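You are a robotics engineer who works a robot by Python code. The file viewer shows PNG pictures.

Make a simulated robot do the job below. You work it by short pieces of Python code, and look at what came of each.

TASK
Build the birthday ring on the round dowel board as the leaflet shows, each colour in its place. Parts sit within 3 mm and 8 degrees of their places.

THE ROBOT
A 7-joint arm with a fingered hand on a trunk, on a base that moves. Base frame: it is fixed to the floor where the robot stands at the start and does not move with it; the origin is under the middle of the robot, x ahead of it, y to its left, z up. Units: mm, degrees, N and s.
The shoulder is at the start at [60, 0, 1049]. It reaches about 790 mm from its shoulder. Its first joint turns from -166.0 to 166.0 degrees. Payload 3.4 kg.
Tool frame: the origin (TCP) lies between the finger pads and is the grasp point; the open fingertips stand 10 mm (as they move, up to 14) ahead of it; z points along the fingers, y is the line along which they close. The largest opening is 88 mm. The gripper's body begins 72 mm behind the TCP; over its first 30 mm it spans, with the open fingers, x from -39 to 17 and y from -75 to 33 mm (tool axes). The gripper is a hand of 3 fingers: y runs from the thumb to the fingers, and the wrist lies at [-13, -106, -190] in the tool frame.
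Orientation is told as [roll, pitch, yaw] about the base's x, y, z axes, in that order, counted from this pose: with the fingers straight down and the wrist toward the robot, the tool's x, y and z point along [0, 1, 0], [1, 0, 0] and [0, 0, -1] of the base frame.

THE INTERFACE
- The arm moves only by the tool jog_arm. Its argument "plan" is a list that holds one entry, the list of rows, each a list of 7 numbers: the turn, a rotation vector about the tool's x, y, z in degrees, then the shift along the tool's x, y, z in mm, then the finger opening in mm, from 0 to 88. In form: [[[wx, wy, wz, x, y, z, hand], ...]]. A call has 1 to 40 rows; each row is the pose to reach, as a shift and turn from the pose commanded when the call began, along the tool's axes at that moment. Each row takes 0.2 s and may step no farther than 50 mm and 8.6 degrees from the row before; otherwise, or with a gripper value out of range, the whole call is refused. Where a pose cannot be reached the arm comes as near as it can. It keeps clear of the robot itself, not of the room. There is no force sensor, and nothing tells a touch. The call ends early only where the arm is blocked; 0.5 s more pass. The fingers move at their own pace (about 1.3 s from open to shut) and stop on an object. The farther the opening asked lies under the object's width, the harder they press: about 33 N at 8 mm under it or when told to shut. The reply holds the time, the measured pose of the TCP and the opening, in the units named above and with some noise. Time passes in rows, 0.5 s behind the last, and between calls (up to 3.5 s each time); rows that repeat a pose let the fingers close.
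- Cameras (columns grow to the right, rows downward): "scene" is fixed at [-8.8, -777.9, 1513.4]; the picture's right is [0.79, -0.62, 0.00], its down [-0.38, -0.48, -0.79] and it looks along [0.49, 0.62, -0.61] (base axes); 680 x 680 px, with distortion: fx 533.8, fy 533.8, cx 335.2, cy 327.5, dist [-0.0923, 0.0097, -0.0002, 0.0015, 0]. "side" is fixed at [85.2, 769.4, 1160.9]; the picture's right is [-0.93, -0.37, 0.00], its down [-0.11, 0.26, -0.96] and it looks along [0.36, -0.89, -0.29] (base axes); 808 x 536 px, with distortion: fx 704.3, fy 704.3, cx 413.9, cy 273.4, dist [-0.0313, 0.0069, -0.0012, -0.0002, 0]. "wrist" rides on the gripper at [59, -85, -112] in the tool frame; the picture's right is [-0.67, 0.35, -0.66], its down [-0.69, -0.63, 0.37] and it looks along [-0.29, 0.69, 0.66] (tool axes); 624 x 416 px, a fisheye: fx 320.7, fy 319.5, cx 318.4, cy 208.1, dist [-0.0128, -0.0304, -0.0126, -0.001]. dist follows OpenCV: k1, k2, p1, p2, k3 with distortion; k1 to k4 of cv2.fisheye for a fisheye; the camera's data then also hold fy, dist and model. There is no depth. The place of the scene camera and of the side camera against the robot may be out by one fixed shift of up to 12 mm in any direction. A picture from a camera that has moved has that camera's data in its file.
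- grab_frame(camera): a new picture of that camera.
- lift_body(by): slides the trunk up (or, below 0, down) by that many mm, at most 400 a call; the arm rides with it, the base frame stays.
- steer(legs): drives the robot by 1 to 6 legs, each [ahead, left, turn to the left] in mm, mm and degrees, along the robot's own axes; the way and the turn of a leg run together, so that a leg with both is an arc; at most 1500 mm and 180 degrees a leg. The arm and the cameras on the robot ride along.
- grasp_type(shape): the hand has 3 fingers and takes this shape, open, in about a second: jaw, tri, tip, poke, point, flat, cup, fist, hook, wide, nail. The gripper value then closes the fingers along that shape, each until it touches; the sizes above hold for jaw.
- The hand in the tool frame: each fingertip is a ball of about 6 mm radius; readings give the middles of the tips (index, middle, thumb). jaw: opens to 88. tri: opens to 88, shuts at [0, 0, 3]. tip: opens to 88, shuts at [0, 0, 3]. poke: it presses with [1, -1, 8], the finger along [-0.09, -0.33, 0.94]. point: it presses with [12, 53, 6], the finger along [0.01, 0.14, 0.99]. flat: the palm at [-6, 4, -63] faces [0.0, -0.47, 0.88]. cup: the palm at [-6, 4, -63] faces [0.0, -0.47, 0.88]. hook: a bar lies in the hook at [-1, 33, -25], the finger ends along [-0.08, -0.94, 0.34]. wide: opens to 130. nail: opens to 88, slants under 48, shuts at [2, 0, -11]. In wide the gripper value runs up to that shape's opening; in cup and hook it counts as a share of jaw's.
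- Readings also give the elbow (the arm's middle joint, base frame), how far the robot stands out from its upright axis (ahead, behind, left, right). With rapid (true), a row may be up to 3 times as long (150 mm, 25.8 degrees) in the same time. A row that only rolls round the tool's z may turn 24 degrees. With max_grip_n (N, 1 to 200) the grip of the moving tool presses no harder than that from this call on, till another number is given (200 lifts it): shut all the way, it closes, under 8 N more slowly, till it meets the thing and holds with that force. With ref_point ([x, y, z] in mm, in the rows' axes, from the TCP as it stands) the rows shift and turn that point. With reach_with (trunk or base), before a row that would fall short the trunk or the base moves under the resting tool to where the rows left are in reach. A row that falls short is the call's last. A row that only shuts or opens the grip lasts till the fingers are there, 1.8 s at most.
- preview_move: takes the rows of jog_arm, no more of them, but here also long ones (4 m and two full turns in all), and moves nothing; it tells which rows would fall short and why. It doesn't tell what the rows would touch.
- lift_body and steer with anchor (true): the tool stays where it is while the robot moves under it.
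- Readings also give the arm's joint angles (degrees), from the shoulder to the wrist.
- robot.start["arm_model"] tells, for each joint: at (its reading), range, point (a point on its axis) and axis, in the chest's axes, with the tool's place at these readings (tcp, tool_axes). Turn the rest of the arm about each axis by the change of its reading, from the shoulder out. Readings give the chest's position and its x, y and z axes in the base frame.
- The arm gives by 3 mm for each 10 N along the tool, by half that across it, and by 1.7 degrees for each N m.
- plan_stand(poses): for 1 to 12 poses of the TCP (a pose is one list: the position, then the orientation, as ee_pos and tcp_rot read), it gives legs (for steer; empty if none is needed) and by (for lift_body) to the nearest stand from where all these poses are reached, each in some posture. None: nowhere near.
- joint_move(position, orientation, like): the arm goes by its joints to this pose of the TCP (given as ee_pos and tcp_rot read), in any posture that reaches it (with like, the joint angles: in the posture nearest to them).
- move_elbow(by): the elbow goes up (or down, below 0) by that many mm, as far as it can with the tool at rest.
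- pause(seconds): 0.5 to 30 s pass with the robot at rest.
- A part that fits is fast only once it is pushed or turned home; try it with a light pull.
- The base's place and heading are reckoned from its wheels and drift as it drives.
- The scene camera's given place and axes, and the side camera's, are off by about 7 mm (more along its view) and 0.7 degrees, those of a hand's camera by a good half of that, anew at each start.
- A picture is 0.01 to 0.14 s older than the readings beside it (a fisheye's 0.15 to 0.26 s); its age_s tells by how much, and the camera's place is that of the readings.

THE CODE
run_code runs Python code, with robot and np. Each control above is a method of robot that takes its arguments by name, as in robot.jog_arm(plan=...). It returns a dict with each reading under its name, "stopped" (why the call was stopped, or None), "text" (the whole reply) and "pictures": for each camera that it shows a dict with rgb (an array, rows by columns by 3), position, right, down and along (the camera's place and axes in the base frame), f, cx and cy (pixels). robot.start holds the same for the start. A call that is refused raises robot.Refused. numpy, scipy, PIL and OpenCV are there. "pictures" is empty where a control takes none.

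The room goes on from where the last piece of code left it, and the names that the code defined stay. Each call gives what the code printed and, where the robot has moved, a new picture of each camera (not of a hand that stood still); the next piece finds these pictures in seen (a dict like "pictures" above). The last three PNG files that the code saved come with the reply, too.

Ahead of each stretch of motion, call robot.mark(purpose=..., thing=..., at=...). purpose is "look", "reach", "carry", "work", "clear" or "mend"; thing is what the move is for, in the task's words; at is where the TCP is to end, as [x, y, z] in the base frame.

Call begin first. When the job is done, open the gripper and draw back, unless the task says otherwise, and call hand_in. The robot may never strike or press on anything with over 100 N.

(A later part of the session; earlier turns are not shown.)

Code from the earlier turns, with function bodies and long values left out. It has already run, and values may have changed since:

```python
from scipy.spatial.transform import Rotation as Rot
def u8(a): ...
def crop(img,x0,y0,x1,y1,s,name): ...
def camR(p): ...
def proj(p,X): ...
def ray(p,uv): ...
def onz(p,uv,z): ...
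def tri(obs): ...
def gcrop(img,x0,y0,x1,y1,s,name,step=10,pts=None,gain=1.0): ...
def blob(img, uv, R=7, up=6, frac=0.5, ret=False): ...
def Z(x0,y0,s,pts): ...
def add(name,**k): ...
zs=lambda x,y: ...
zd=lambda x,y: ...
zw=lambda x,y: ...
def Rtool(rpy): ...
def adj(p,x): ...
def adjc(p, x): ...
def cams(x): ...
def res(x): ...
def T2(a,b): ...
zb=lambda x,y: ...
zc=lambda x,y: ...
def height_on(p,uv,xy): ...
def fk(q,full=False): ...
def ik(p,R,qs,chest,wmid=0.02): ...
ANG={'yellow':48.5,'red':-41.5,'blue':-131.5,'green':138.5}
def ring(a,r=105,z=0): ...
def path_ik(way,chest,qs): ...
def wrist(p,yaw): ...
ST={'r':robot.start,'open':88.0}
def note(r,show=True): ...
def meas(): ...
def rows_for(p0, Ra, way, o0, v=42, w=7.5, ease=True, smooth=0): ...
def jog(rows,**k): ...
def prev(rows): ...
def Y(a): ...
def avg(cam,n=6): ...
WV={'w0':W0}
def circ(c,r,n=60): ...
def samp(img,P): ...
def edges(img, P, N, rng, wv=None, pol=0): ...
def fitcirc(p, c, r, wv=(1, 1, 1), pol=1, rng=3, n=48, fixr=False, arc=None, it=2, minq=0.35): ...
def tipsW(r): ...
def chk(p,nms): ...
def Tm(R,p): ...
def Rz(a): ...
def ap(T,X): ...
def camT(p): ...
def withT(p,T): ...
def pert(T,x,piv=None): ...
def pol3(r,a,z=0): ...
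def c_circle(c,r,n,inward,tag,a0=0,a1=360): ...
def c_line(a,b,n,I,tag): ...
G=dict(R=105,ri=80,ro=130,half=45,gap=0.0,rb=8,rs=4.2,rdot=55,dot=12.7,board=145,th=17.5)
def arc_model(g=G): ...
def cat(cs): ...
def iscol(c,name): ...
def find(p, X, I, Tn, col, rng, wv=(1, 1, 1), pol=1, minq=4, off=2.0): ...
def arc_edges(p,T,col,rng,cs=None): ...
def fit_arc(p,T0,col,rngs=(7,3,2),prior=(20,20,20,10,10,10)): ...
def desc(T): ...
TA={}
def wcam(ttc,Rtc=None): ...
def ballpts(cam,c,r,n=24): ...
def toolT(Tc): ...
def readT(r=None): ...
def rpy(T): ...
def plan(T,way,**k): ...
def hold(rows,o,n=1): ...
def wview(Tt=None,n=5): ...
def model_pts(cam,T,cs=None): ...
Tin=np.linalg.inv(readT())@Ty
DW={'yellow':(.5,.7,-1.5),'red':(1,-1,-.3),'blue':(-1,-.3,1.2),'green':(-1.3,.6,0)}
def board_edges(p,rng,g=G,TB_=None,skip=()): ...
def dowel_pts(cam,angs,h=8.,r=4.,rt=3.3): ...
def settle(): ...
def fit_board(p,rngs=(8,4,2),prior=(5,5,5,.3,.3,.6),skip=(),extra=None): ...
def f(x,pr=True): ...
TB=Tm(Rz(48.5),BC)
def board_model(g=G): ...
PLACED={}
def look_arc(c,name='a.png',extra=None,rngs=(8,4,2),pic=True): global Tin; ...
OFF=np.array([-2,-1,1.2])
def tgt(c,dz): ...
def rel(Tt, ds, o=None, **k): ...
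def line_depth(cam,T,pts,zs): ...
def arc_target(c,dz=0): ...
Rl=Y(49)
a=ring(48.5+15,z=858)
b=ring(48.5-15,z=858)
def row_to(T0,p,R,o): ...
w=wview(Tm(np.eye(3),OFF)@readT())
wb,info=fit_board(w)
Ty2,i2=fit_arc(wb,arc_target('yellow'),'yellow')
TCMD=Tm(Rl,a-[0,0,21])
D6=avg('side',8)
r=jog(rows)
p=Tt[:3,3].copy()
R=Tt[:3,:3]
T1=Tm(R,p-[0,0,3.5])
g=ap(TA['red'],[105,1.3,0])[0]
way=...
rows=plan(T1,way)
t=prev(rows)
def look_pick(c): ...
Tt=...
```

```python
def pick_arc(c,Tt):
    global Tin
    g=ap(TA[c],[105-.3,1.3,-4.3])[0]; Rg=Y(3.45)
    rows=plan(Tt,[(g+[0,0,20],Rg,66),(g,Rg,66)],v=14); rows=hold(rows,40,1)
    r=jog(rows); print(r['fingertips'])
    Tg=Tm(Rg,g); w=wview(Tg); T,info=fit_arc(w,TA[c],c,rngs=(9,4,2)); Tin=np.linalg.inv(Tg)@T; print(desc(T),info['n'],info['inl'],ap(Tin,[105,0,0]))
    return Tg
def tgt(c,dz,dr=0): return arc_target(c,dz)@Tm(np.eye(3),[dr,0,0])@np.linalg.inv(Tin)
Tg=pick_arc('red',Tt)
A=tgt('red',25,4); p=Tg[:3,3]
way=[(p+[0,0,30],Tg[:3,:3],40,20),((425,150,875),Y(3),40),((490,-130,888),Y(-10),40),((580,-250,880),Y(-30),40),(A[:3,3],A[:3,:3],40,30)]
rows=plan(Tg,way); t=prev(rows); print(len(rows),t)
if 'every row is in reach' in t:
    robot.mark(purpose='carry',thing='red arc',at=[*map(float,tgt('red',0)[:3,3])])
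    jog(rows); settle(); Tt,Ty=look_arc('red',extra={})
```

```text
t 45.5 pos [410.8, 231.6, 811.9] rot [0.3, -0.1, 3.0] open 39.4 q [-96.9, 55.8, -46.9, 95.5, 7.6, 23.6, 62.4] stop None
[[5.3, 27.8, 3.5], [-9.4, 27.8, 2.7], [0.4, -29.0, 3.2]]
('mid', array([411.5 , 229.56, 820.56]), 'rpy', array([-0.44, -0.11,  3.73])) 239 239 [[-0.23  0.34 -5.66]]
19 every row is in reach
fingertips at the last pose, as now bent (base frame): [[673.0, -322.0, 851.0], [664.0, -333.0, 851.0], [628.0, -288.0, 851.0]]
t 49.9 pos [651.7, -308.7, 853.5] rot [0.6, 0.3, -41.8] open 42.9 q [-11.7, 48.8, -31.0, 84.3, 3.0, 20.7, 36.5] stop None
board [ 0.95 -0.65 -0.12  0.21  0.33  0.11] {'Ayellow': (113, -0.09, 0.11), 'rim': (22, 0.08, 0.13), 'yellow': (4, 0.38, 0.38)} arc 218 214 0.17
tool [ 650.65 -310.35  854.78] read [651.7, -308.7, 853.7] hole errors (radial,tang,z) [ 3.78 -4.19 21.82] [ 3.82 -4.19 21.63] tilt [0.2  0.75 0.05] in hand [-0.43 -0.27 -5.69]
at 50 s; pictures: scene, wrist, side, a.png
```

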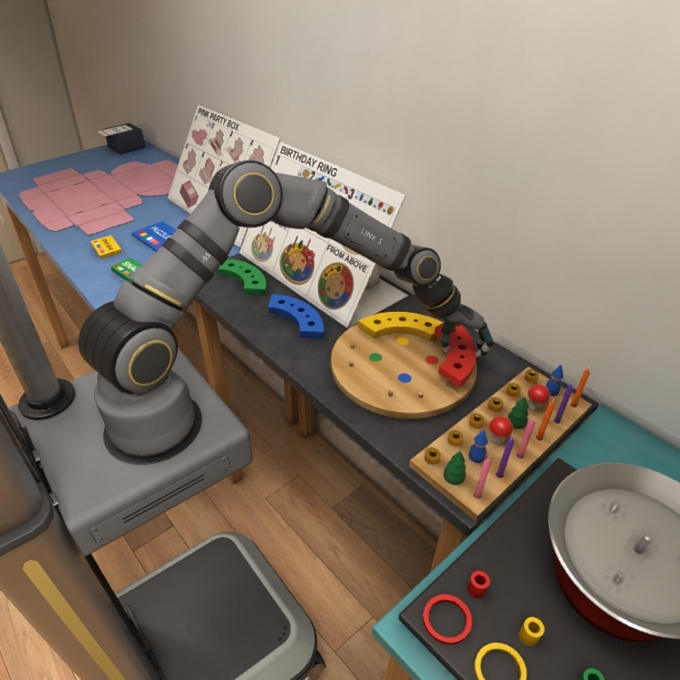

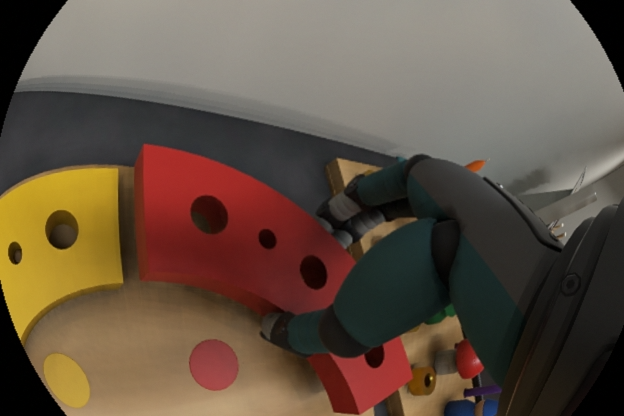

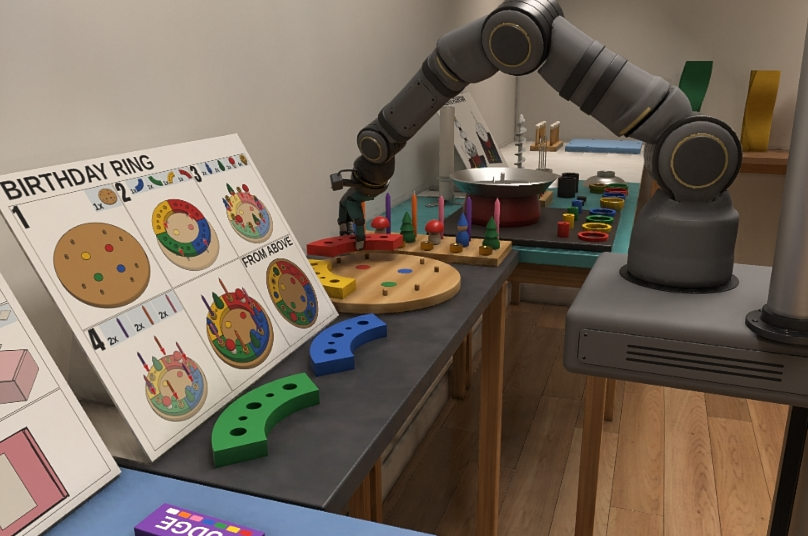

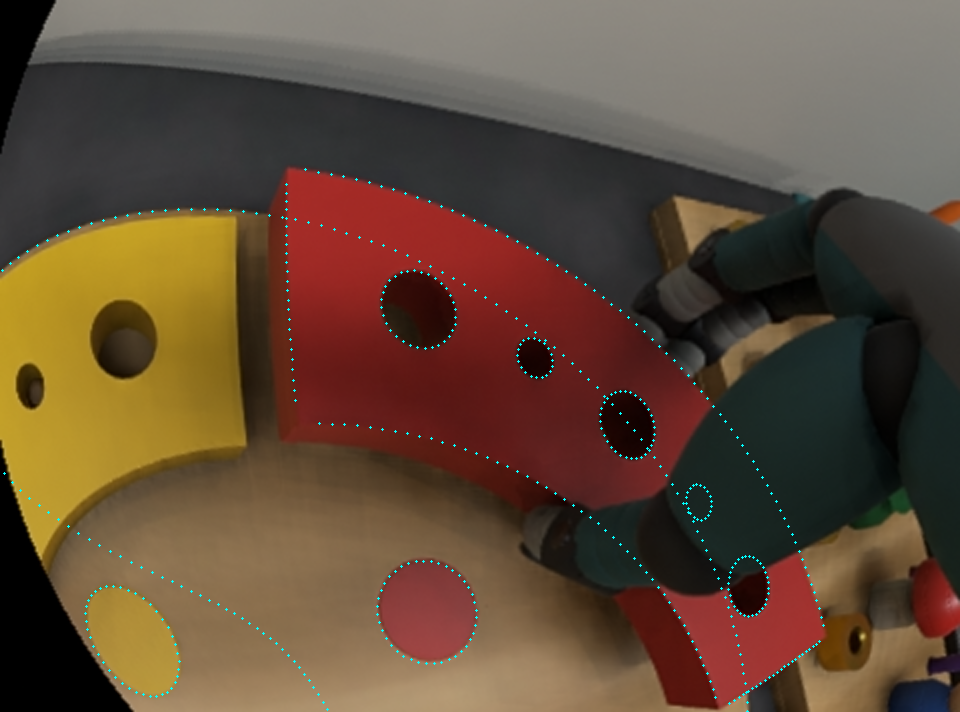

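```python
def board_edges(p,rng,g=G,TB_=None,skip=()):
    TB_=TB if TB_ is None else TB_; out=[]
    for k,(X,I,Tn,tag) in enumerate(board_model(g)):
        Xw=ap(TB_,X)
        E,N,ok=find(p,Xw,I@TB_[:3,:3].T,Tn@TB_[:3,:3].T,'wood2' if tag=='rim' else 'any',rng,(1,.7,0) if tag=='rim' else DW[tag],minq=4)
        o=samp(p['rgb'],(E+(2 if tag=='rim' else -2.5)*N)[:,None,:])[:,0]+1
        ok&=(o[:,1]>.66*o[:,0])&(o[:,1]<.92*o[:,0])&(o[:,2]>.35*o[:,0])&(o[:,2]<.78*o[:,0])&(o[:,0]>60)
        d=Xw-p['position']; ok&=(d@camR(p)[2])/np.linalg.norm(d,axis=1)>.42
        if tag in skip: ok[:]=False
        out.append((E,N,ok))
    return [np.concatenate([o[i] for o in out]) for i in range(3)]
DW={'yellow':(.3,.7,-1.3),'red':(.9,-1.3,0),'blue':(-1,-.3,1.4),'green':(-1.3,1.1,0)}
def look_arc(c,name='a.png',extra=None,rngs=(8,4,2),pic=True,T0=None):
    global Tin,WB
    w=wview(Tm(np.eye(3),OFF)@readT() if T0 is None else T0); wb,info=fit_board(w,extra=extra,rngs=rngs); Tt=toolT(camT(wb)); WB=wb
    Ty,i2=fit_arc(wb,Tt@Tin,c); Tin=np.linalg.inv(Tt)@Ty
    D=np.linalg.inv(arc_target(c))@Ty
    hs=pol3(105,np.array([15.,-15]),-G['th']); e=ap(D,hs)-hs
    print('board',info['x'],info['sd'],info['fit'],'arc',i2['n'],i2['inl'],i2['rms'])
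    print('tool',Tt[:3,3],'read',ST['r']['ee_pos'],'hole errors (radial,tang,z)',e[0],e[1],'tilt',Rot.from_matrix(D[:3,:3]).as_rotvec(degrees=True),'in hand',ap(Tin,[105,0,0])[0])
    if pic: gcrop(w['rgb'],0,60,480,416,2,name,pts=np.vstack([model_pts(wb,Ty),model_pts(wb,TB,board_model())]),step=0)
    return Tt,Ty
Tt,Ty=look_arc('red',pic=False)
T_,i_=fit_arc(WB,PLACED['yellow'],'yellow'); print(desc(T_),i_['n'],desc(PLACED['yellow']))
Tt,Ty=look_arc('red',extra=PLACED)
```

```text
board [ 0.06 -0.23  0.41 -0.01  0.   -0.07] [0.14 0.12 0.21 0.15 0.17 0.06] {'red': (40, 0.02, 0.08), 'rim': (22, 0.03, 0.14), 'yellow': (24, 0.11, 0.12)} arc 219 215 0.18
tool [ 649.76 -309.93  855.31] read [651.7, -308.7, 853.7] hole errors (radial,tang,z) [ 2.99 -4.43 22.36] [ 2.86 -4.43 22.12] tilt [ 0.26  0.36 -0.13] in hand [-0.42 -0.28 -5.71]
('mid', array([ 640.56, -156.14,  839.12]), 'rpy', array([ 0.06, -0.2 , 48.34])) 113 ('mid', array([ 640.9 , -156.49,  838.8 ]), 'rpy', array([ 0. ,  0. , 48.5]))
board [ 0.24 -0.53  0.05  0.25  0.35 -0.18] [0.11 0.06 0.16 0.12 0.11 0.04] {'Ayellow': (113, -0.13, 0.23), 'red': (40, 0.03, 0.11), 'rim': (22, 0.02, 0.17), 'yellow': (24, 0.27, 0.27)} arc 220 216 0.18
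tool [ 649.94 -310.23  854.95] read [651.7, -308.7, 853.7] hole errors (radial,tang,z) [ 3.29 -4.55 22.  ] [ 3.06 -4.54 21.79] tilt [ 0.23  0.79 -0.24] in hand [-0.43 -0.28 -5.7 ]
at 50 s; pictures: a.png
```

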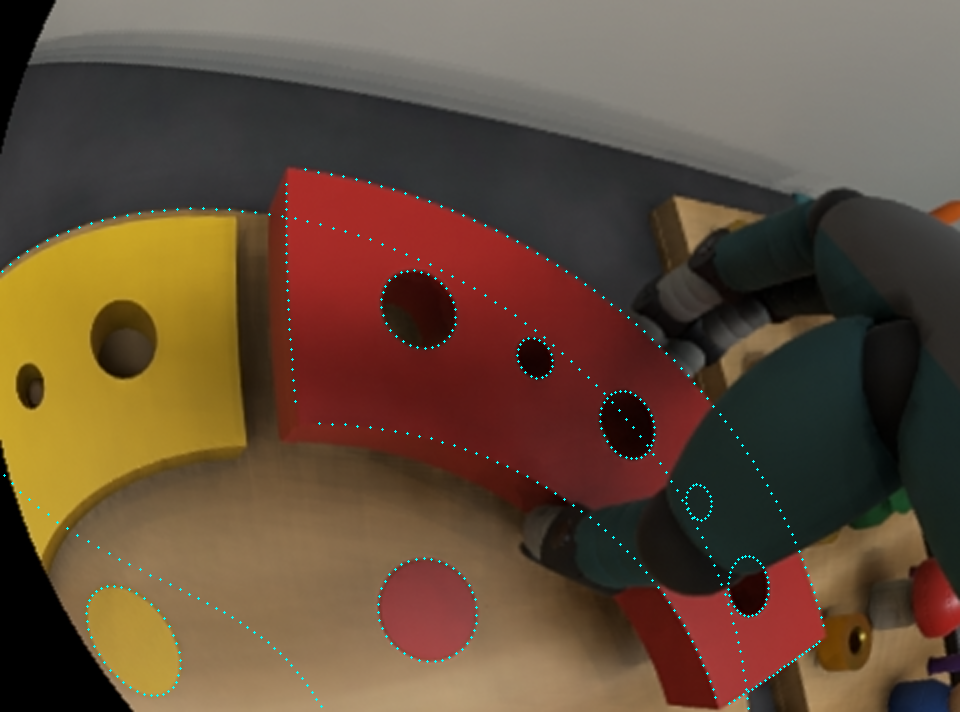

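```python
def goT(Tt,Ts,o=None,v=5,w=2,**k):
    o=ST['open'] if o is None else o
    return jog(plan(Tt,[(T[:3,3],T[:3,:3],o) for T in Ts],v=v,w=w),**k)
Tt,Ty=look_arc('red',pic=False)
goT(Tt,[tgt('red',15,2.5),tgt('red',10,0)]); settle()
Tt,Ty=look_arc('red')
```

```text
board [ 0.06 -0.23  0.41 -0.01  0.01 -0.07] [0.14 0.12 0.21 0.15 0.17 0.06] {'red': (40, 0.01, 0.07), 'rim': (22, 0.02, 0.13), 'yellow': (24, 0.09, 0.09)} arc 218 214 0.18
tool [ 649.76 -309.93  855.31] read [651.7, -308.7, 853.7] hole errors (radial,tang,z) [ 2.99 -4.44 22.35] [ 2.87 -4.44 22.1 ] tilt [ 0.26  0.37 -0.13] in hand [-0.43 -0.28 -5.7 ]
t 51.7 pos [652.0, -302.5, 841.2] rot [0.5, -0.3, -42.0] open 42.6 q [-13.4, 50.4, -31.9, 85.0, 3.1, 18.9, 38.3] stop None
board [ 0.17  0.05  1.05  0.13 -0.21  0.15] [0.13 0.09 0.2  0.16 0.22 0.06] {'red': (40, 0.08, 0.11), 'rim': (16, 0.03, 0.11), 'yellow': (23, 0.07, 0.1)} arc 235 222 0.15
tool [ 650.07 -303.65  843.35] read [651.9, -302.7, 841.1] hole errors (radial,tang,z) [-0.71  0.48 10.89] [-1.12  0.5   9.59] tilt [ 1.37 -0.36 -0.44] in hand [-0.77 -0.36 -5.71]
at 52 s; pictures: scene, wrist, side, a.png
```

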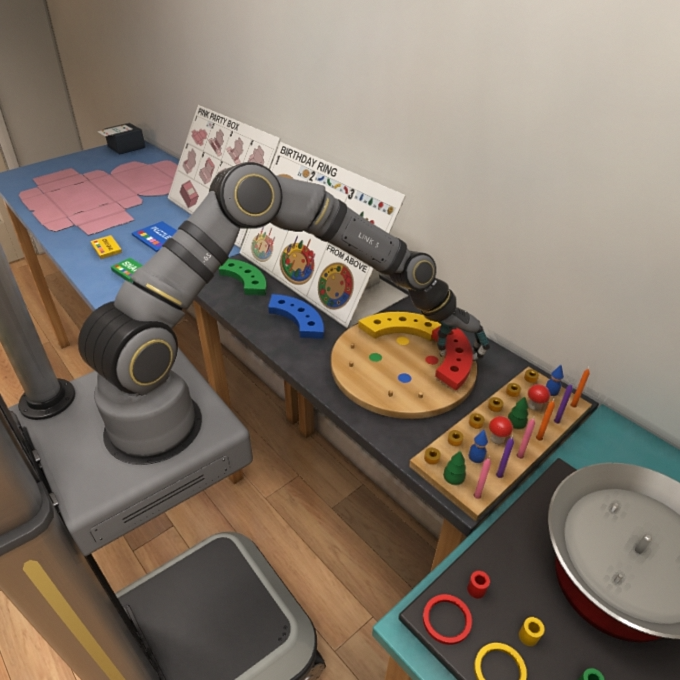

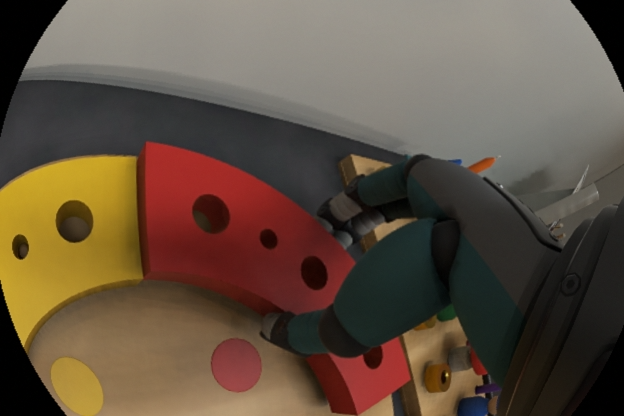

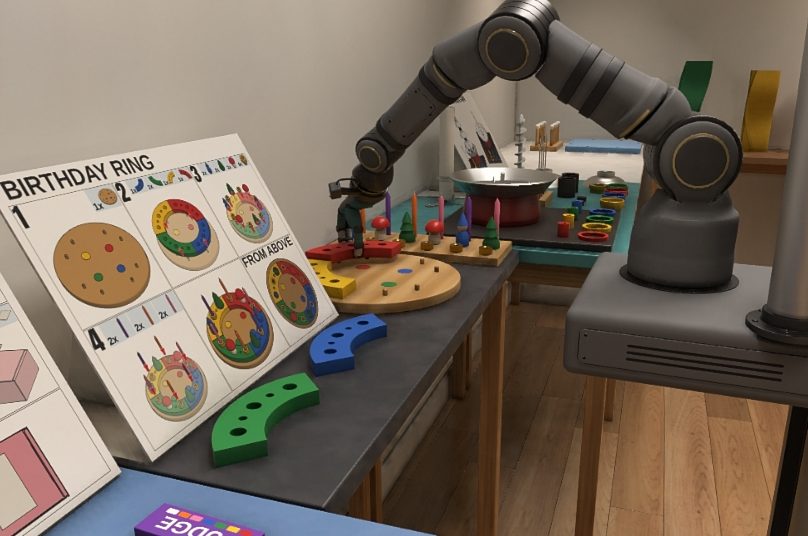

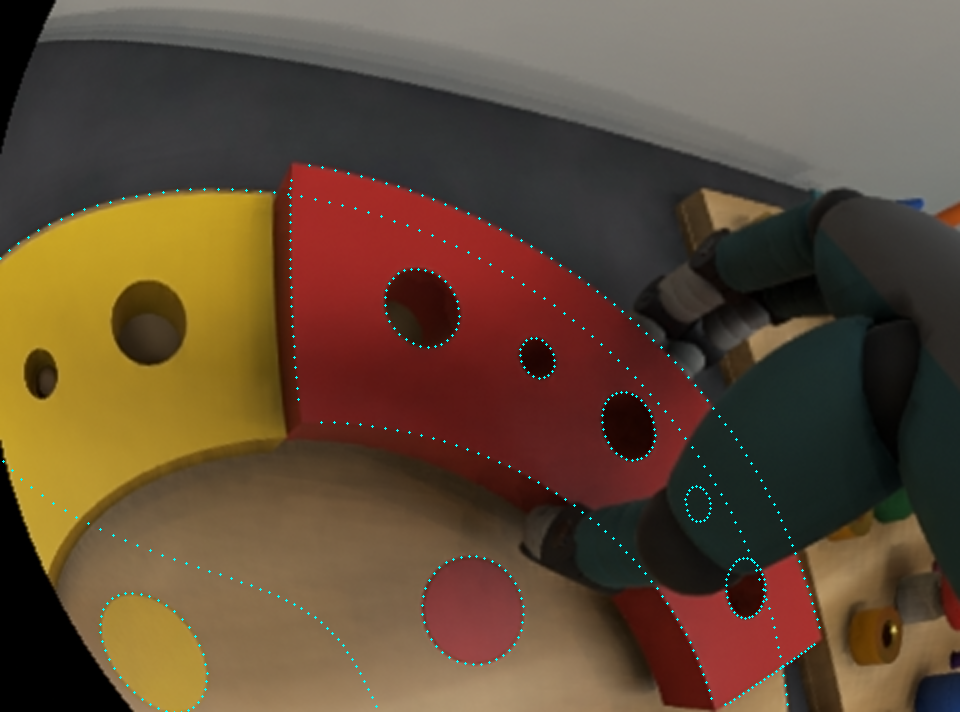

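```python
def insert_arc(c,Tt,Ty,yawk=0.6,zend=-1.0):
    D=np.linalg.inv(arc_target(c))@Ty; m=np.array([101.4,0,-18]); e=ap(D,m)[0]-m; yaw=Rot.from_matrix(D[:3,:3]).as_rotvec(degrees=True)[2]
    d=-Rz(ANG[c])@np.array([e[0],e[1],0]); R=Rz(-yaw*yawk)@Tt[:3,:3]; p=Tt[:3,3]+d
    zs=np.r_[0,0,np.linspace(0,zend-e[2],6)[1:]]
    rows=[row_to(Tt,p+[0,0,z],R,ST['open']) for z in zs[1:]]
    jog(rows); settle()
insert_arc('red',Tt,Ty)
Tt,Ty=look_arc('red')
```

```text
t 53.7 pos [651.9, -303.3, 831.7] rot [0.5, -0.5, -41.8] open 43.3 q [-13.1, 51.8, -31.6, 84.8, 3.3, 17.6, 38.5] stop None
board [ 0.14  0.09 -0.05  0.25 -0.05  0.  ] [0.09 0.08 0.28 0.17 0.27 0.05] {'red': (40, 0.11, 0.11), 'rim': (5, -0.0, 0.1), 'yellow': (20, 0.08, 0.09)} arc 237 233 0.18
tool [ 649.94 -304.21  832.85] read [651.8, -303.3, 831.7] hole errors (radial,tang,z) [-0.5  -0.22  0.22] [-0.57 -0.22  0.09] tilt [ 0.13 -0.03 -0.07] in hand [-0.55 -0.15 -6.12]
at 54 s; pictures: scene, wrist, side, a.png
```

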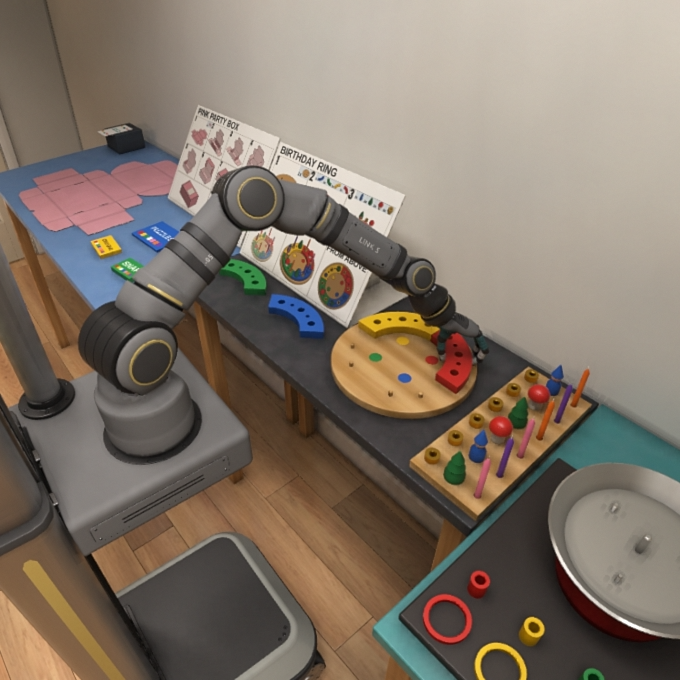

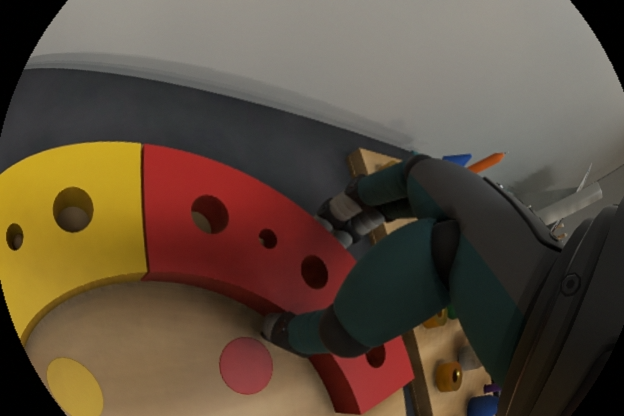

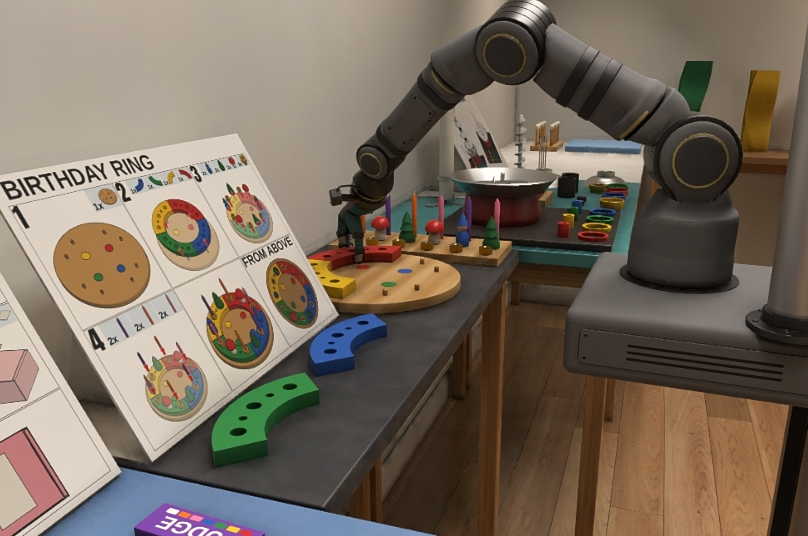

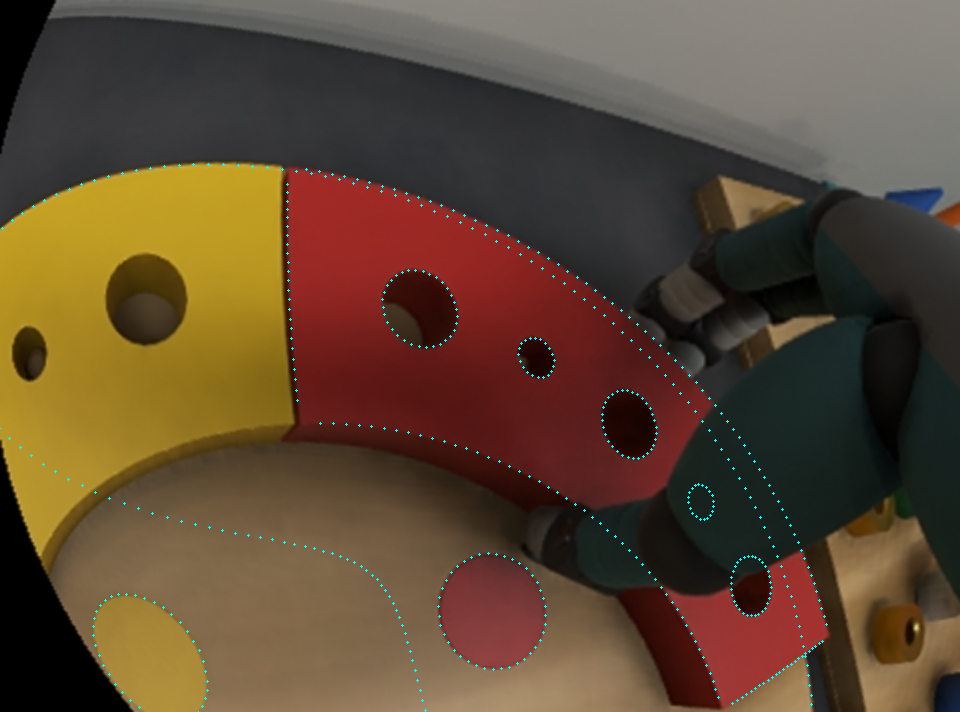

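```python
def release(Tt,thing,o):
    robot.mark(purpose='clear',thing=thing,at=[*map(float,Tt[:3,3]+[0,0,25])])
    jog([[0,0,0,0,0,0,o]])
PLACED['red']=arc_target('red')
release(Tt,'red arc',61)
p=Tt[:3,3].copy(); R=Tt[:3,:3]; g=ap(TA['blue'],[104,1.3,0])[0]
way=[(p+[0,0,25],R,61,22),((580,-230,885),Y(-25),61),((495,-80,880),Y(-2),61),(g+[0,0,31],Y(3.45),61)]
rows=plan(Tt,way); t=prev(rows); print(len(rows),t)
robot.mark(purpose='reach',thing='blue arc',at=[float(g[0]),float(g[1]),814.5])
if 'every row is in reach' in t:
    jog(rows); settle(); Tt=look_pick('blue'); print(Tt[:3,3],rpy(Tt),ST['r']['fingertips'])
```

```text
t 55.5 pos [650.2, -302.3, 830.4] rot [0.4, -0.4, -41.9] open 61.9 q [-13.1, 51.9, -31.6, 84.9, 3.4, 17.5, 38.6] stop None
12 every row is in reach
fingertips at the last pose, as now bent (base frame): [[542.0, 31.0, 845.0], [545.0, 17.0, 845.0], [468.0, 22.0, 846.0]]
t 58.5 pos [503.3, 23.0, 849.9] rot [-0.3, 0.1, 3.5] open 61.1 q [-65.3, 30.4, -39.3, 120.1, -5.2, 3.3, 37.6] stop None
('mid', array([503.65,  22.05, 819.19]), 'rpy', array([-0.09, -0.27,  3.44])) 249 249 0.14
[504.3   21.24 850.92] [-0.11  0.27  3.46] [[5.4, 36.8, 2.8], [-8.8, 37.3, 3.2], [0.1, -37.6, 1.5]]
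at 59 s; pictures: scene, wrist, side
```

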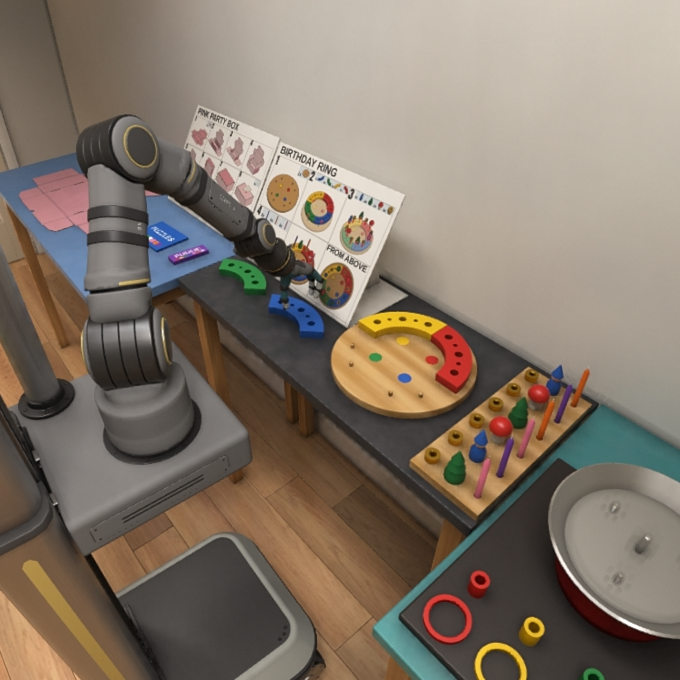

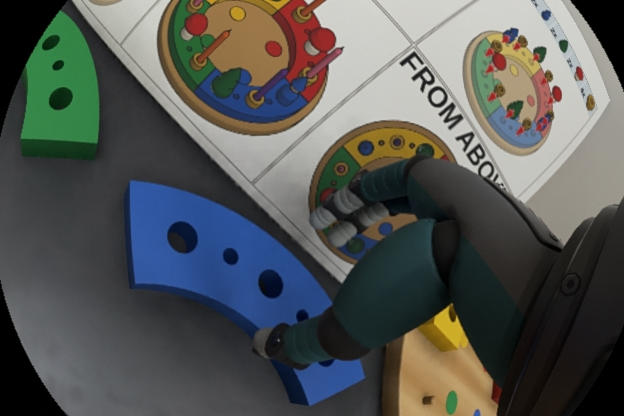

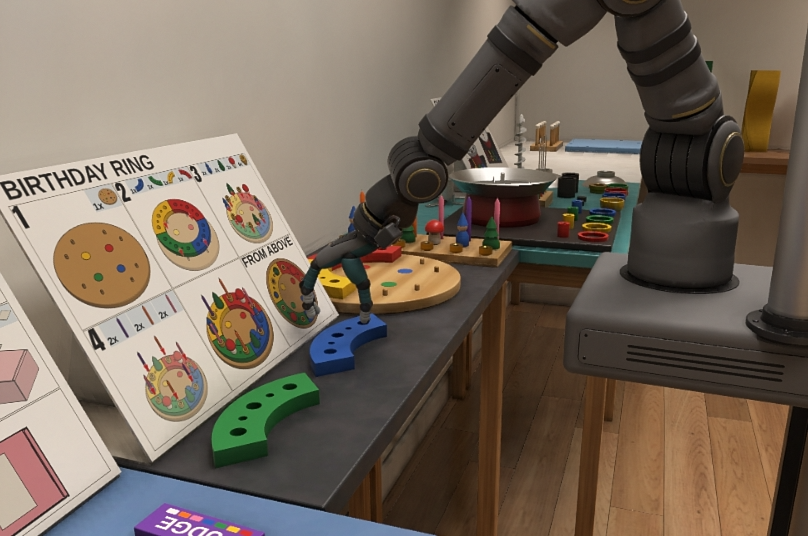

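```python
w=wview(Tt)
E,q=edges(w['rgb'],np.array([[150.,96],[200,147],[250,195],[290,235]]),np.tile([.707,-.707],(4,1)),10,(1,1,1),1); print(E,onz(w,E,805))
def pick_arc(c,Tt,o=61,dr=-1.3):
    global Tin
    g=ap(TA[c],[105+dr,1.3,-4.3])[0]; Rg=Y(3.45)
    rows=plan(Tt,[(g+[0,0,20],Rg,o),(g,Rg,o)],v=14); rows=hold(rows,40,1)
    r=jog(rows); print(r['fingertips'])
    Tg=Tm(Rg,g); w=wview(Tg); T,info=fit_arc(w,TA[c],c,rngs=(9,4,2)); Tin=np.linalg.inv(Tg)@T; print(desc(T),info['n'],info['inl'],ap(Tin,[105,0,0]))
    return Tg
if onz(w,E,805)[-1,0]>548:
    Tg=pick_arc('blue',Tt)
    A=tgt('blue',25,4); p=Tg[:3,3]
    way=[(p+[-3,0,30],Tg[:3,:3],40,20),((495,-40,878),Y(-15),40),((495,-150,885),Y(-60),40),((505,-270,878),Y(-110),40),(A[:3,3],A[:3,:3],40,30)]
    rows=plan(Tg,way); t=prev(rows); print(len(rows),t)
    if 'every row is in reach' in t:
        robot.mark(purpose='carry',thing='blue arc',at=[*map(float,tgt('blue',0)[:3,3])])
        jog(rows); settle(); Tt,Ty=look_arc('blue',rngs=(12,6,3,2))
```

```text
[[151.37  94.63]
 [200.67 146.33]
 [249.48 195.52]
 [290.15 234.85]] [[544.29 153.89 805.  ]
 [547.3  104.91 805.  ]
 [549.88  60.49 805.  ]
 [552.22  22.89 805.  ]]
t 61.4 pos [507.3, 25.4, 813.7] rot [-0.2, 0.0, 3.5] open 41.2 q [-62.6, 37.1, -35.8, 118.6, -3.3, -1.5, 38.9] stop None
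[[5.2, 28.8, 2.5], [-9.4, 29.9, 3.2], [-0.3, -26.9, 2.9]]
('mid', array([505.44,  18.38, 818.56]), 'rpy', array([ 0.1 , -0.21,  3.35])) 243 240 [[-3.92  0.58 -3.46]]
21 every row is in reach
fingertips at the last pose, as now bent (base frame): [[488.0, -341.0, 855.0], [476.0, -332.0, 855.0], [521.0, -296.0, 855.0]]
t 66.3 pos [502.2, -314.3, 857.3] rot [0.0, 0.1, -131.3] open 43.2 q [-34.8, 67.6, -67.0, 85.4, 25.9, 74.9, 101.9] stop None
board [ 0.88 -0.13  0.77 -0.11 -0.08 -0.03] [0.15 0.16 0.21 0.16 0.14 0.06] {'blue': (40, -0.2, 0.2), 'red': (28, -0.12, 0.12), 'rim': (25, 0.02, 0.12)} arc 239 230 0.19
tool [ 501.08 -315.53  859.47] read [502.2, -314.4, 857.5] hole errors (radial,tang,z) [ 2.98 -2.92 24.66] [ 2.54 -2.9  23.43] tilt [ 1.3  -0.06 -0.46] in hand [-4.01  0.96 -3.38]
at 67 s; pictures: scene, wrist, side, a.png
```

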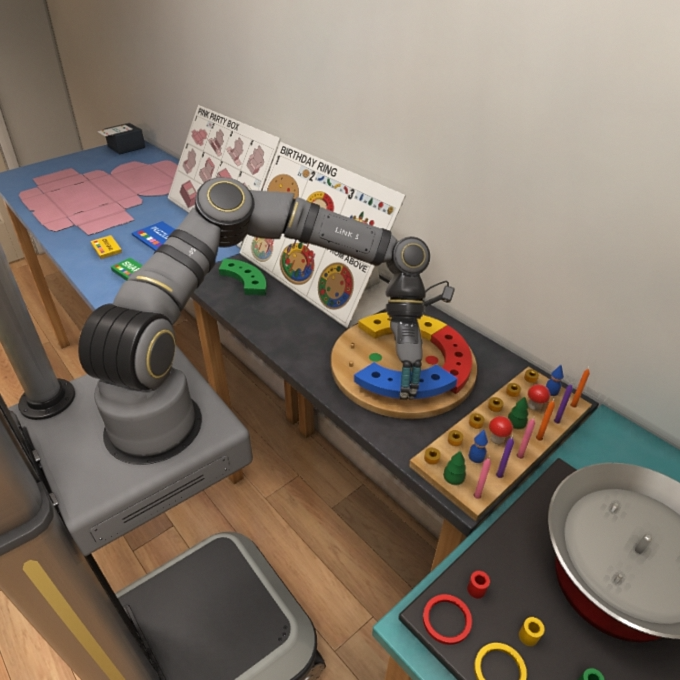

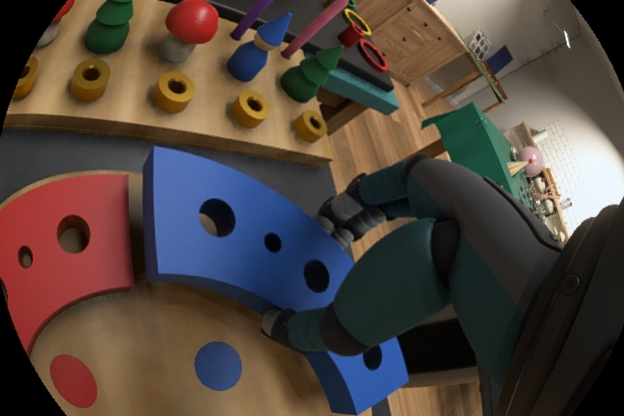

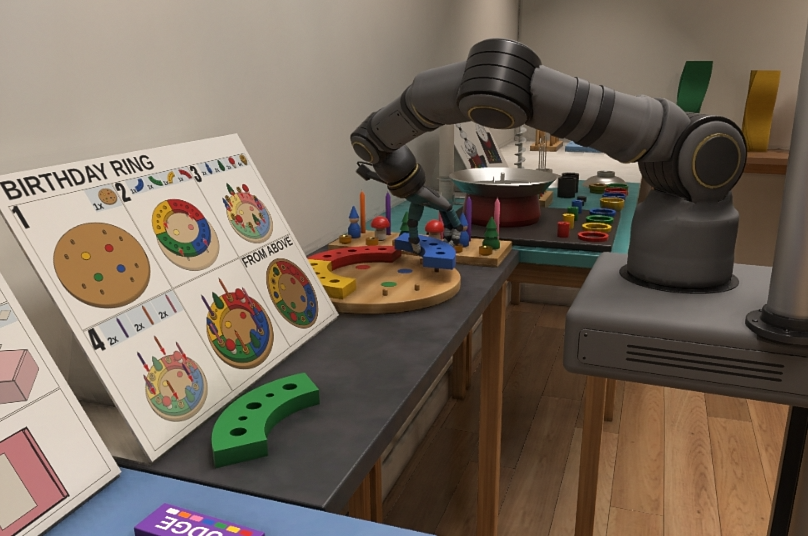

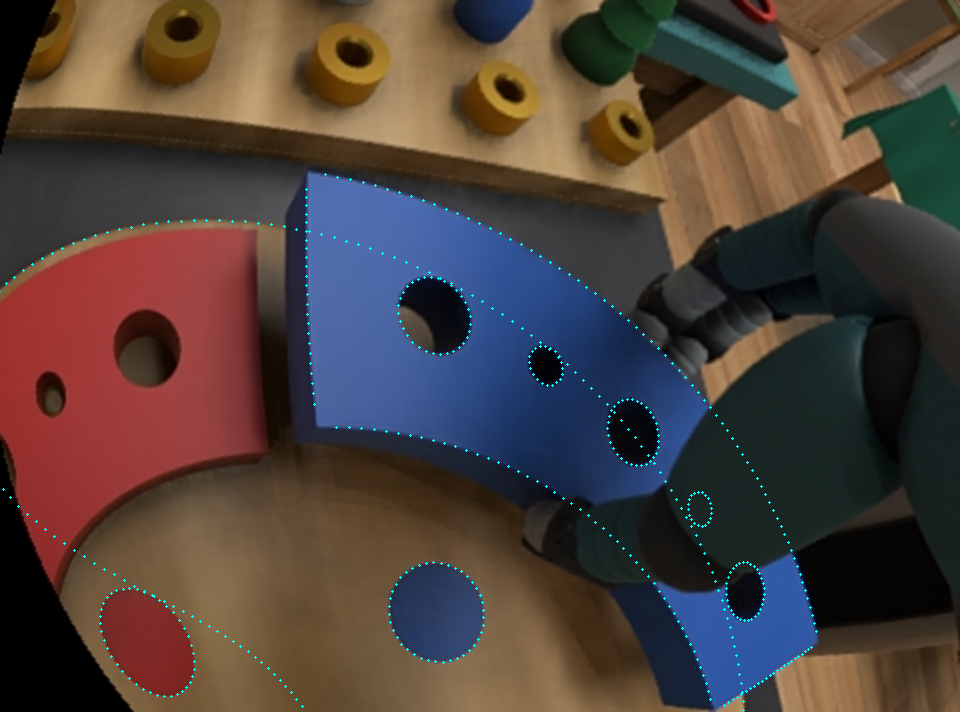

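```python
WV['stand1']=withT(avg('wrist',10),camT(WB))
def tgt(c,dz,dr=0,dt=0): return arc_target(c,dz)@Tm(np.eye(3),[dr,dt,0])@np.linalg.inv(Tin)
goT(Tt,[tgt('blue',16,2.5,-.5),tgt('blue',10,.6,-.3)]); settle()
Tt,Ty=look_arc('blue'); WV['stand2']=withT(avg('wrist',10),camT(WB))
```

```text
t 68.2 pos [507.9, -316.4, 843.2] rot [-1.5, 0.4, -130.8] open 43.3 q [-32.2, 69.2, -65.1, 82.7, 26.5, 75.1, 101.4] stop None
board [-0.15 -0.48  0.89 -0.08 -0.12  0.02] [0.1  0.13 0.18 0.18 0.14 0.06] {'blue': (40, -0.16, 0.16), 'red': (23, -0.09, 0.09), 'rim': (25, 0.01, 0.13)} arc 233 224 0.18
tool [ 505.65 -317.58  844.89] read [507.8, -316.1, 842.8] hole errors (radial,tang,z) [1.56 1.67 9.7 ] [1.16 1.68 9.36] tilt [ 0.35  0.24 -0.42] in hand [-4.    1.1  -3.34]
at 69 s; pictures: scene, wrist, side, a.png
```

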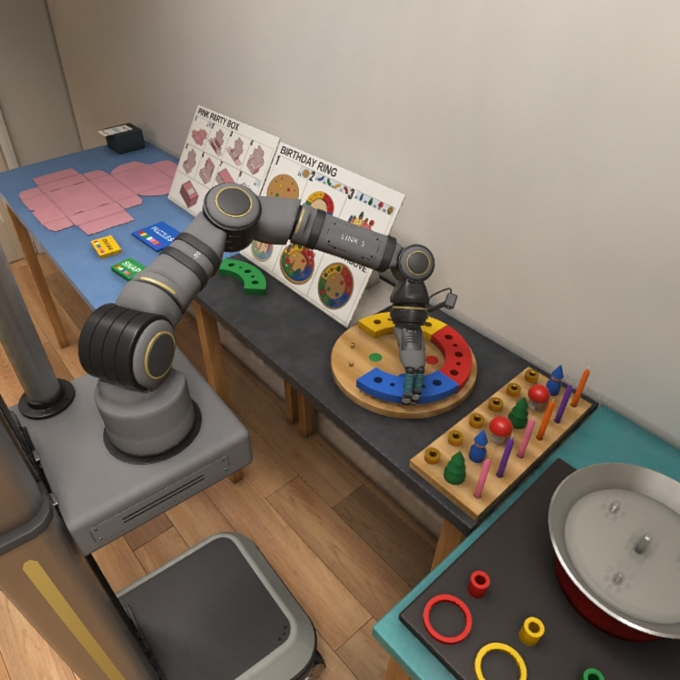

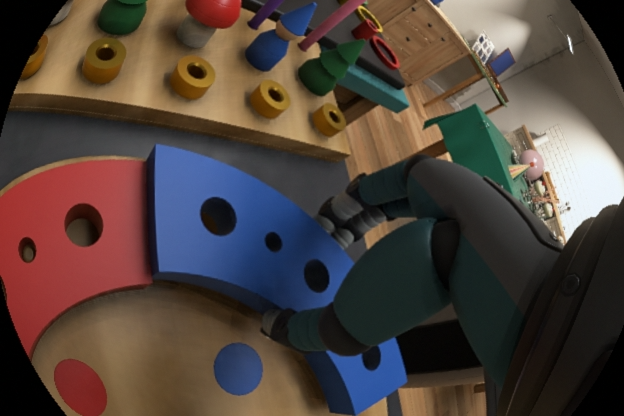

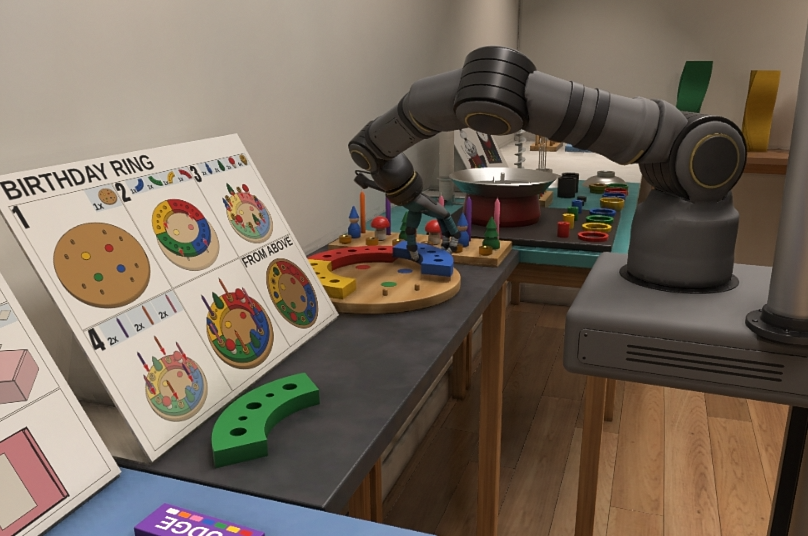

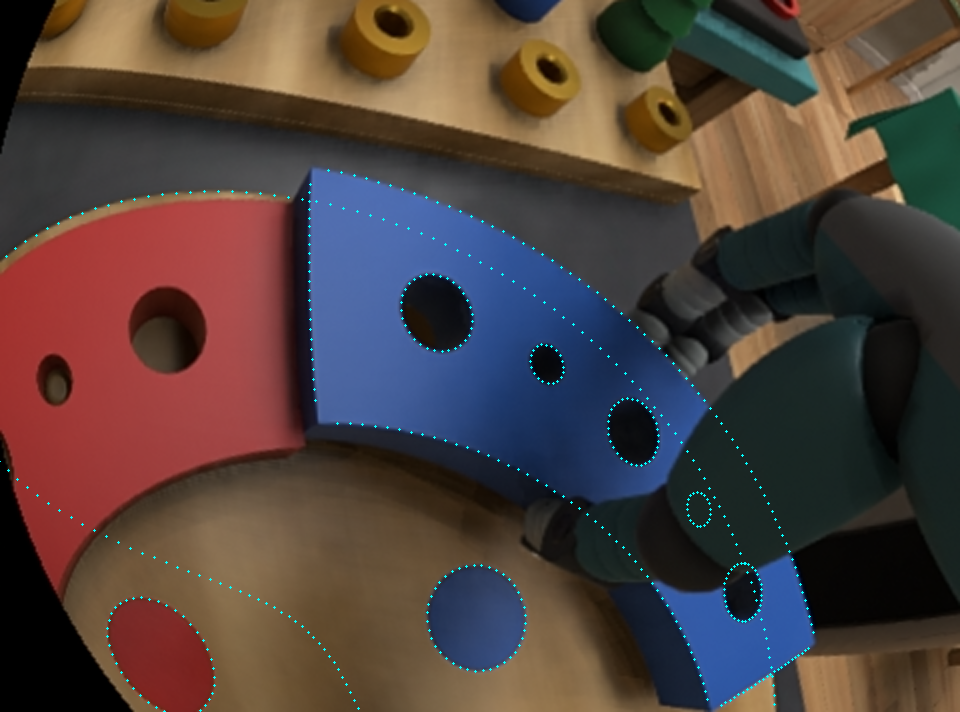

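```python
insert_arc('blue',Tt,Ty,yawk=0.8)
Tt,Ty=look_arc('blue')
```

```text
t 70.3 pos [507.3, -313.9, 832.8] rot [-1.5, 0.4, -130.9] open 43.3 q [-32.0, 70.2, -64.2, 82.5, 27.0, 74.4, 102.0] stop None
board [ 0.18 -1.54  0.99 -0.09 -0.15 -0.06] [0.08 0.12 0.21 0.23 0.16 0.06] {'blue': (40, -0.2, 0.2), 'red': (22, -0.08, 0.11), 'rim': (15, 0.09, 0.14)} arc 237 234 0.2
tool [ 505.58 -316.44  834.99] read [507.4, -313.9, 832.8] hole errors (radial,tang,z) [ 0.44 -0.02 -0.07] [ 0.64 -0.02 -0.06] tilt [-0.    0.04  0.22] in hand [-4.74  1.02 -3.64]
at 71 s; pictures: scene, wrist, side, a.png
```

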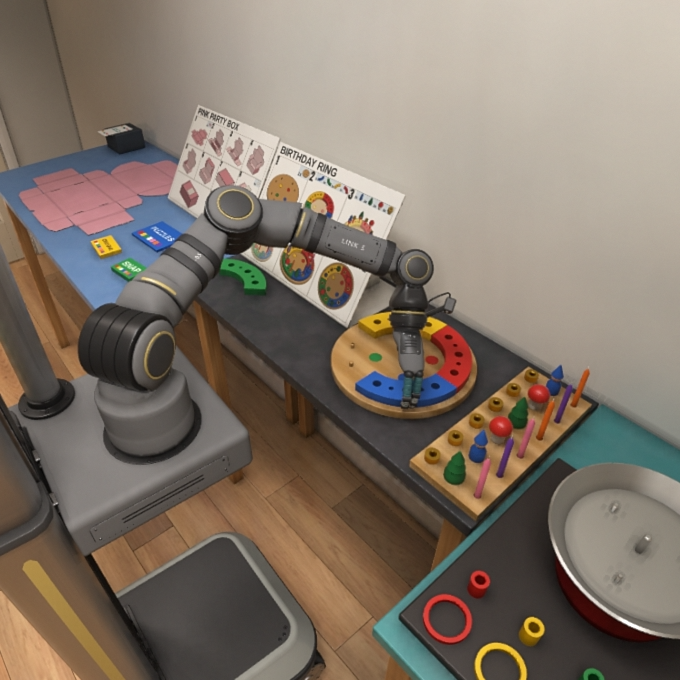

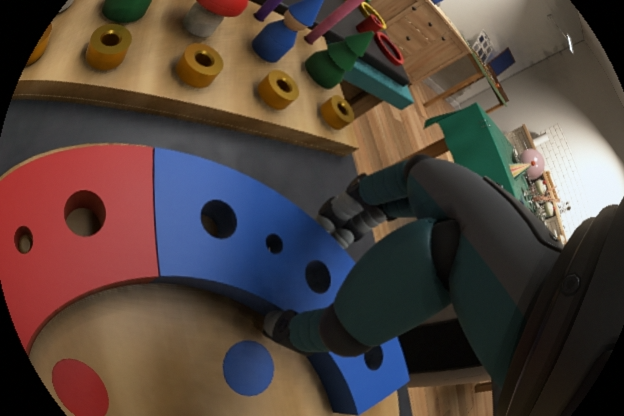

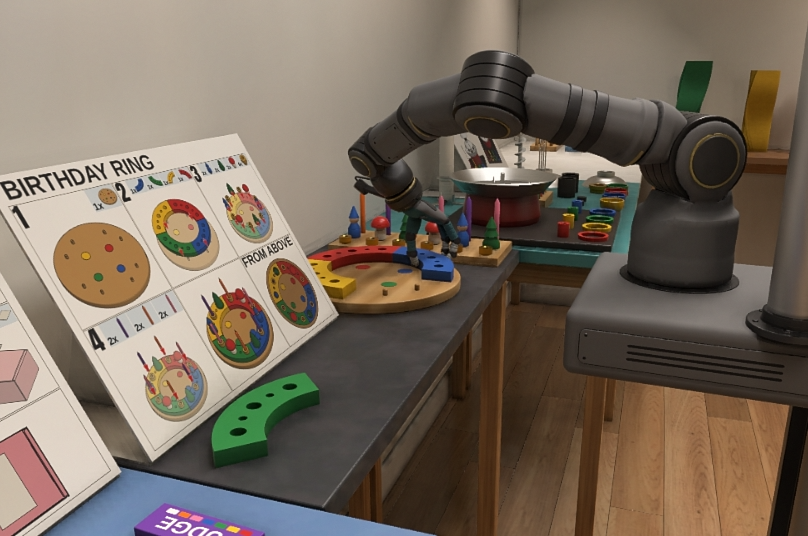

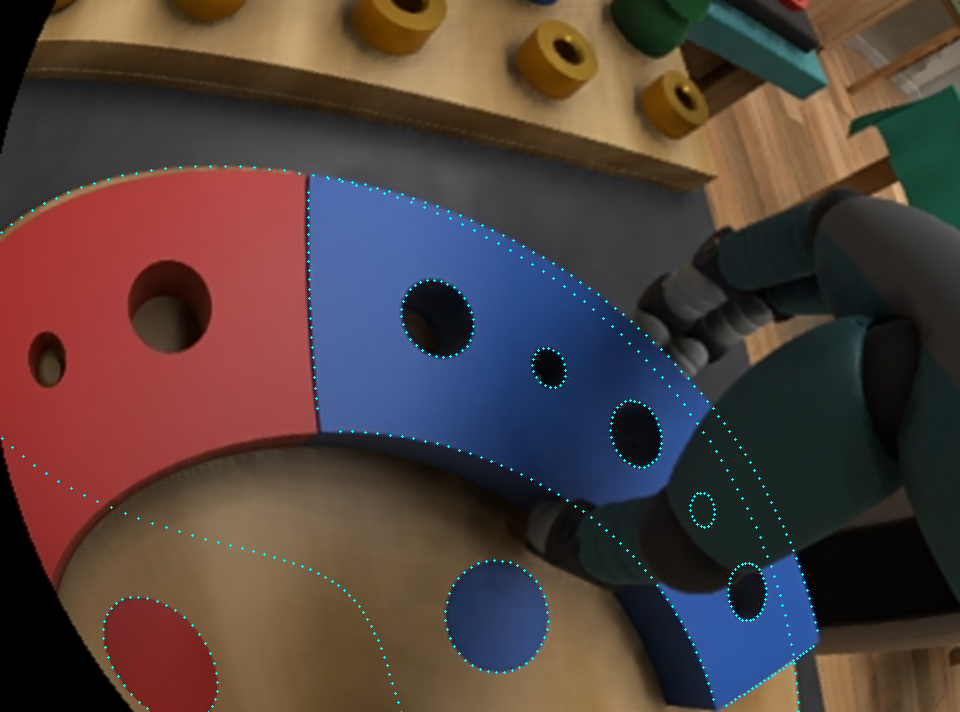

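```python
PLACED['blue']=arc_target('blue')
release(Tt,'blue arc',61)
p=Tt[:3,3].copy(); R=Tt[:3,:3]; g=ap(TA['green'],[103,1.3,0])[0]
way=[(p+[0,0,25],R,61,22),((505,-240,882),Y(-100),61),((490,-80,885),Y(-45),61),((485,130,875),Y(-8),61),(g+[0,0,31],Y(3.45),61)]
rows=plan(Tt,way); t=prev(rows); print(len(rows),t)
robot.mark(purpose='reach',thing='green arc',at=[float(g[0]),float(g[1]),814.5])
if 'every row is in reach' in t:
    jog(rows); settle(); Tt=look_pick('green'); print(Tt[:3,3],rpy(Tt),ST['r']['fingertips'])
```

```text
t 72.0 pos [508.5, -315.0, 834.2] rot [-1.5, 0.4, -130.7] open 61.3 q [-32.0, 70.2, -64.2, 82.6, 27.1, 74.2, 101.9] stop None
22 every row is in reach
fingertips at the last pose, as now bent (base frame): [[526.0, 239.0, 844.0], [528.0, 224.0, 844.0], [453.0, 229.0, 845.0]]
t 76.9 pos [490.8, 234.0, 849.9] rot [-0.4, 0.1, 3.9] open 61.3 q [-80.0, 54.8, -40.9, 80.9, 4.2, 29.7, 53.3] stop None
('mid', array([492.78, 231.21, 818.93]), 'rpy', array([-0.07, -0.14,  3.37])) 247 246 0.14
[491.58 231.15 850.38] [-0.23  0.24  3.91] [[5.3, 35.9, 3.4], [-10.6, 36.7, 3.0], [-0.1, -37.3, 3.3]]
at 77 s; pictures: scene, wrist, side
```

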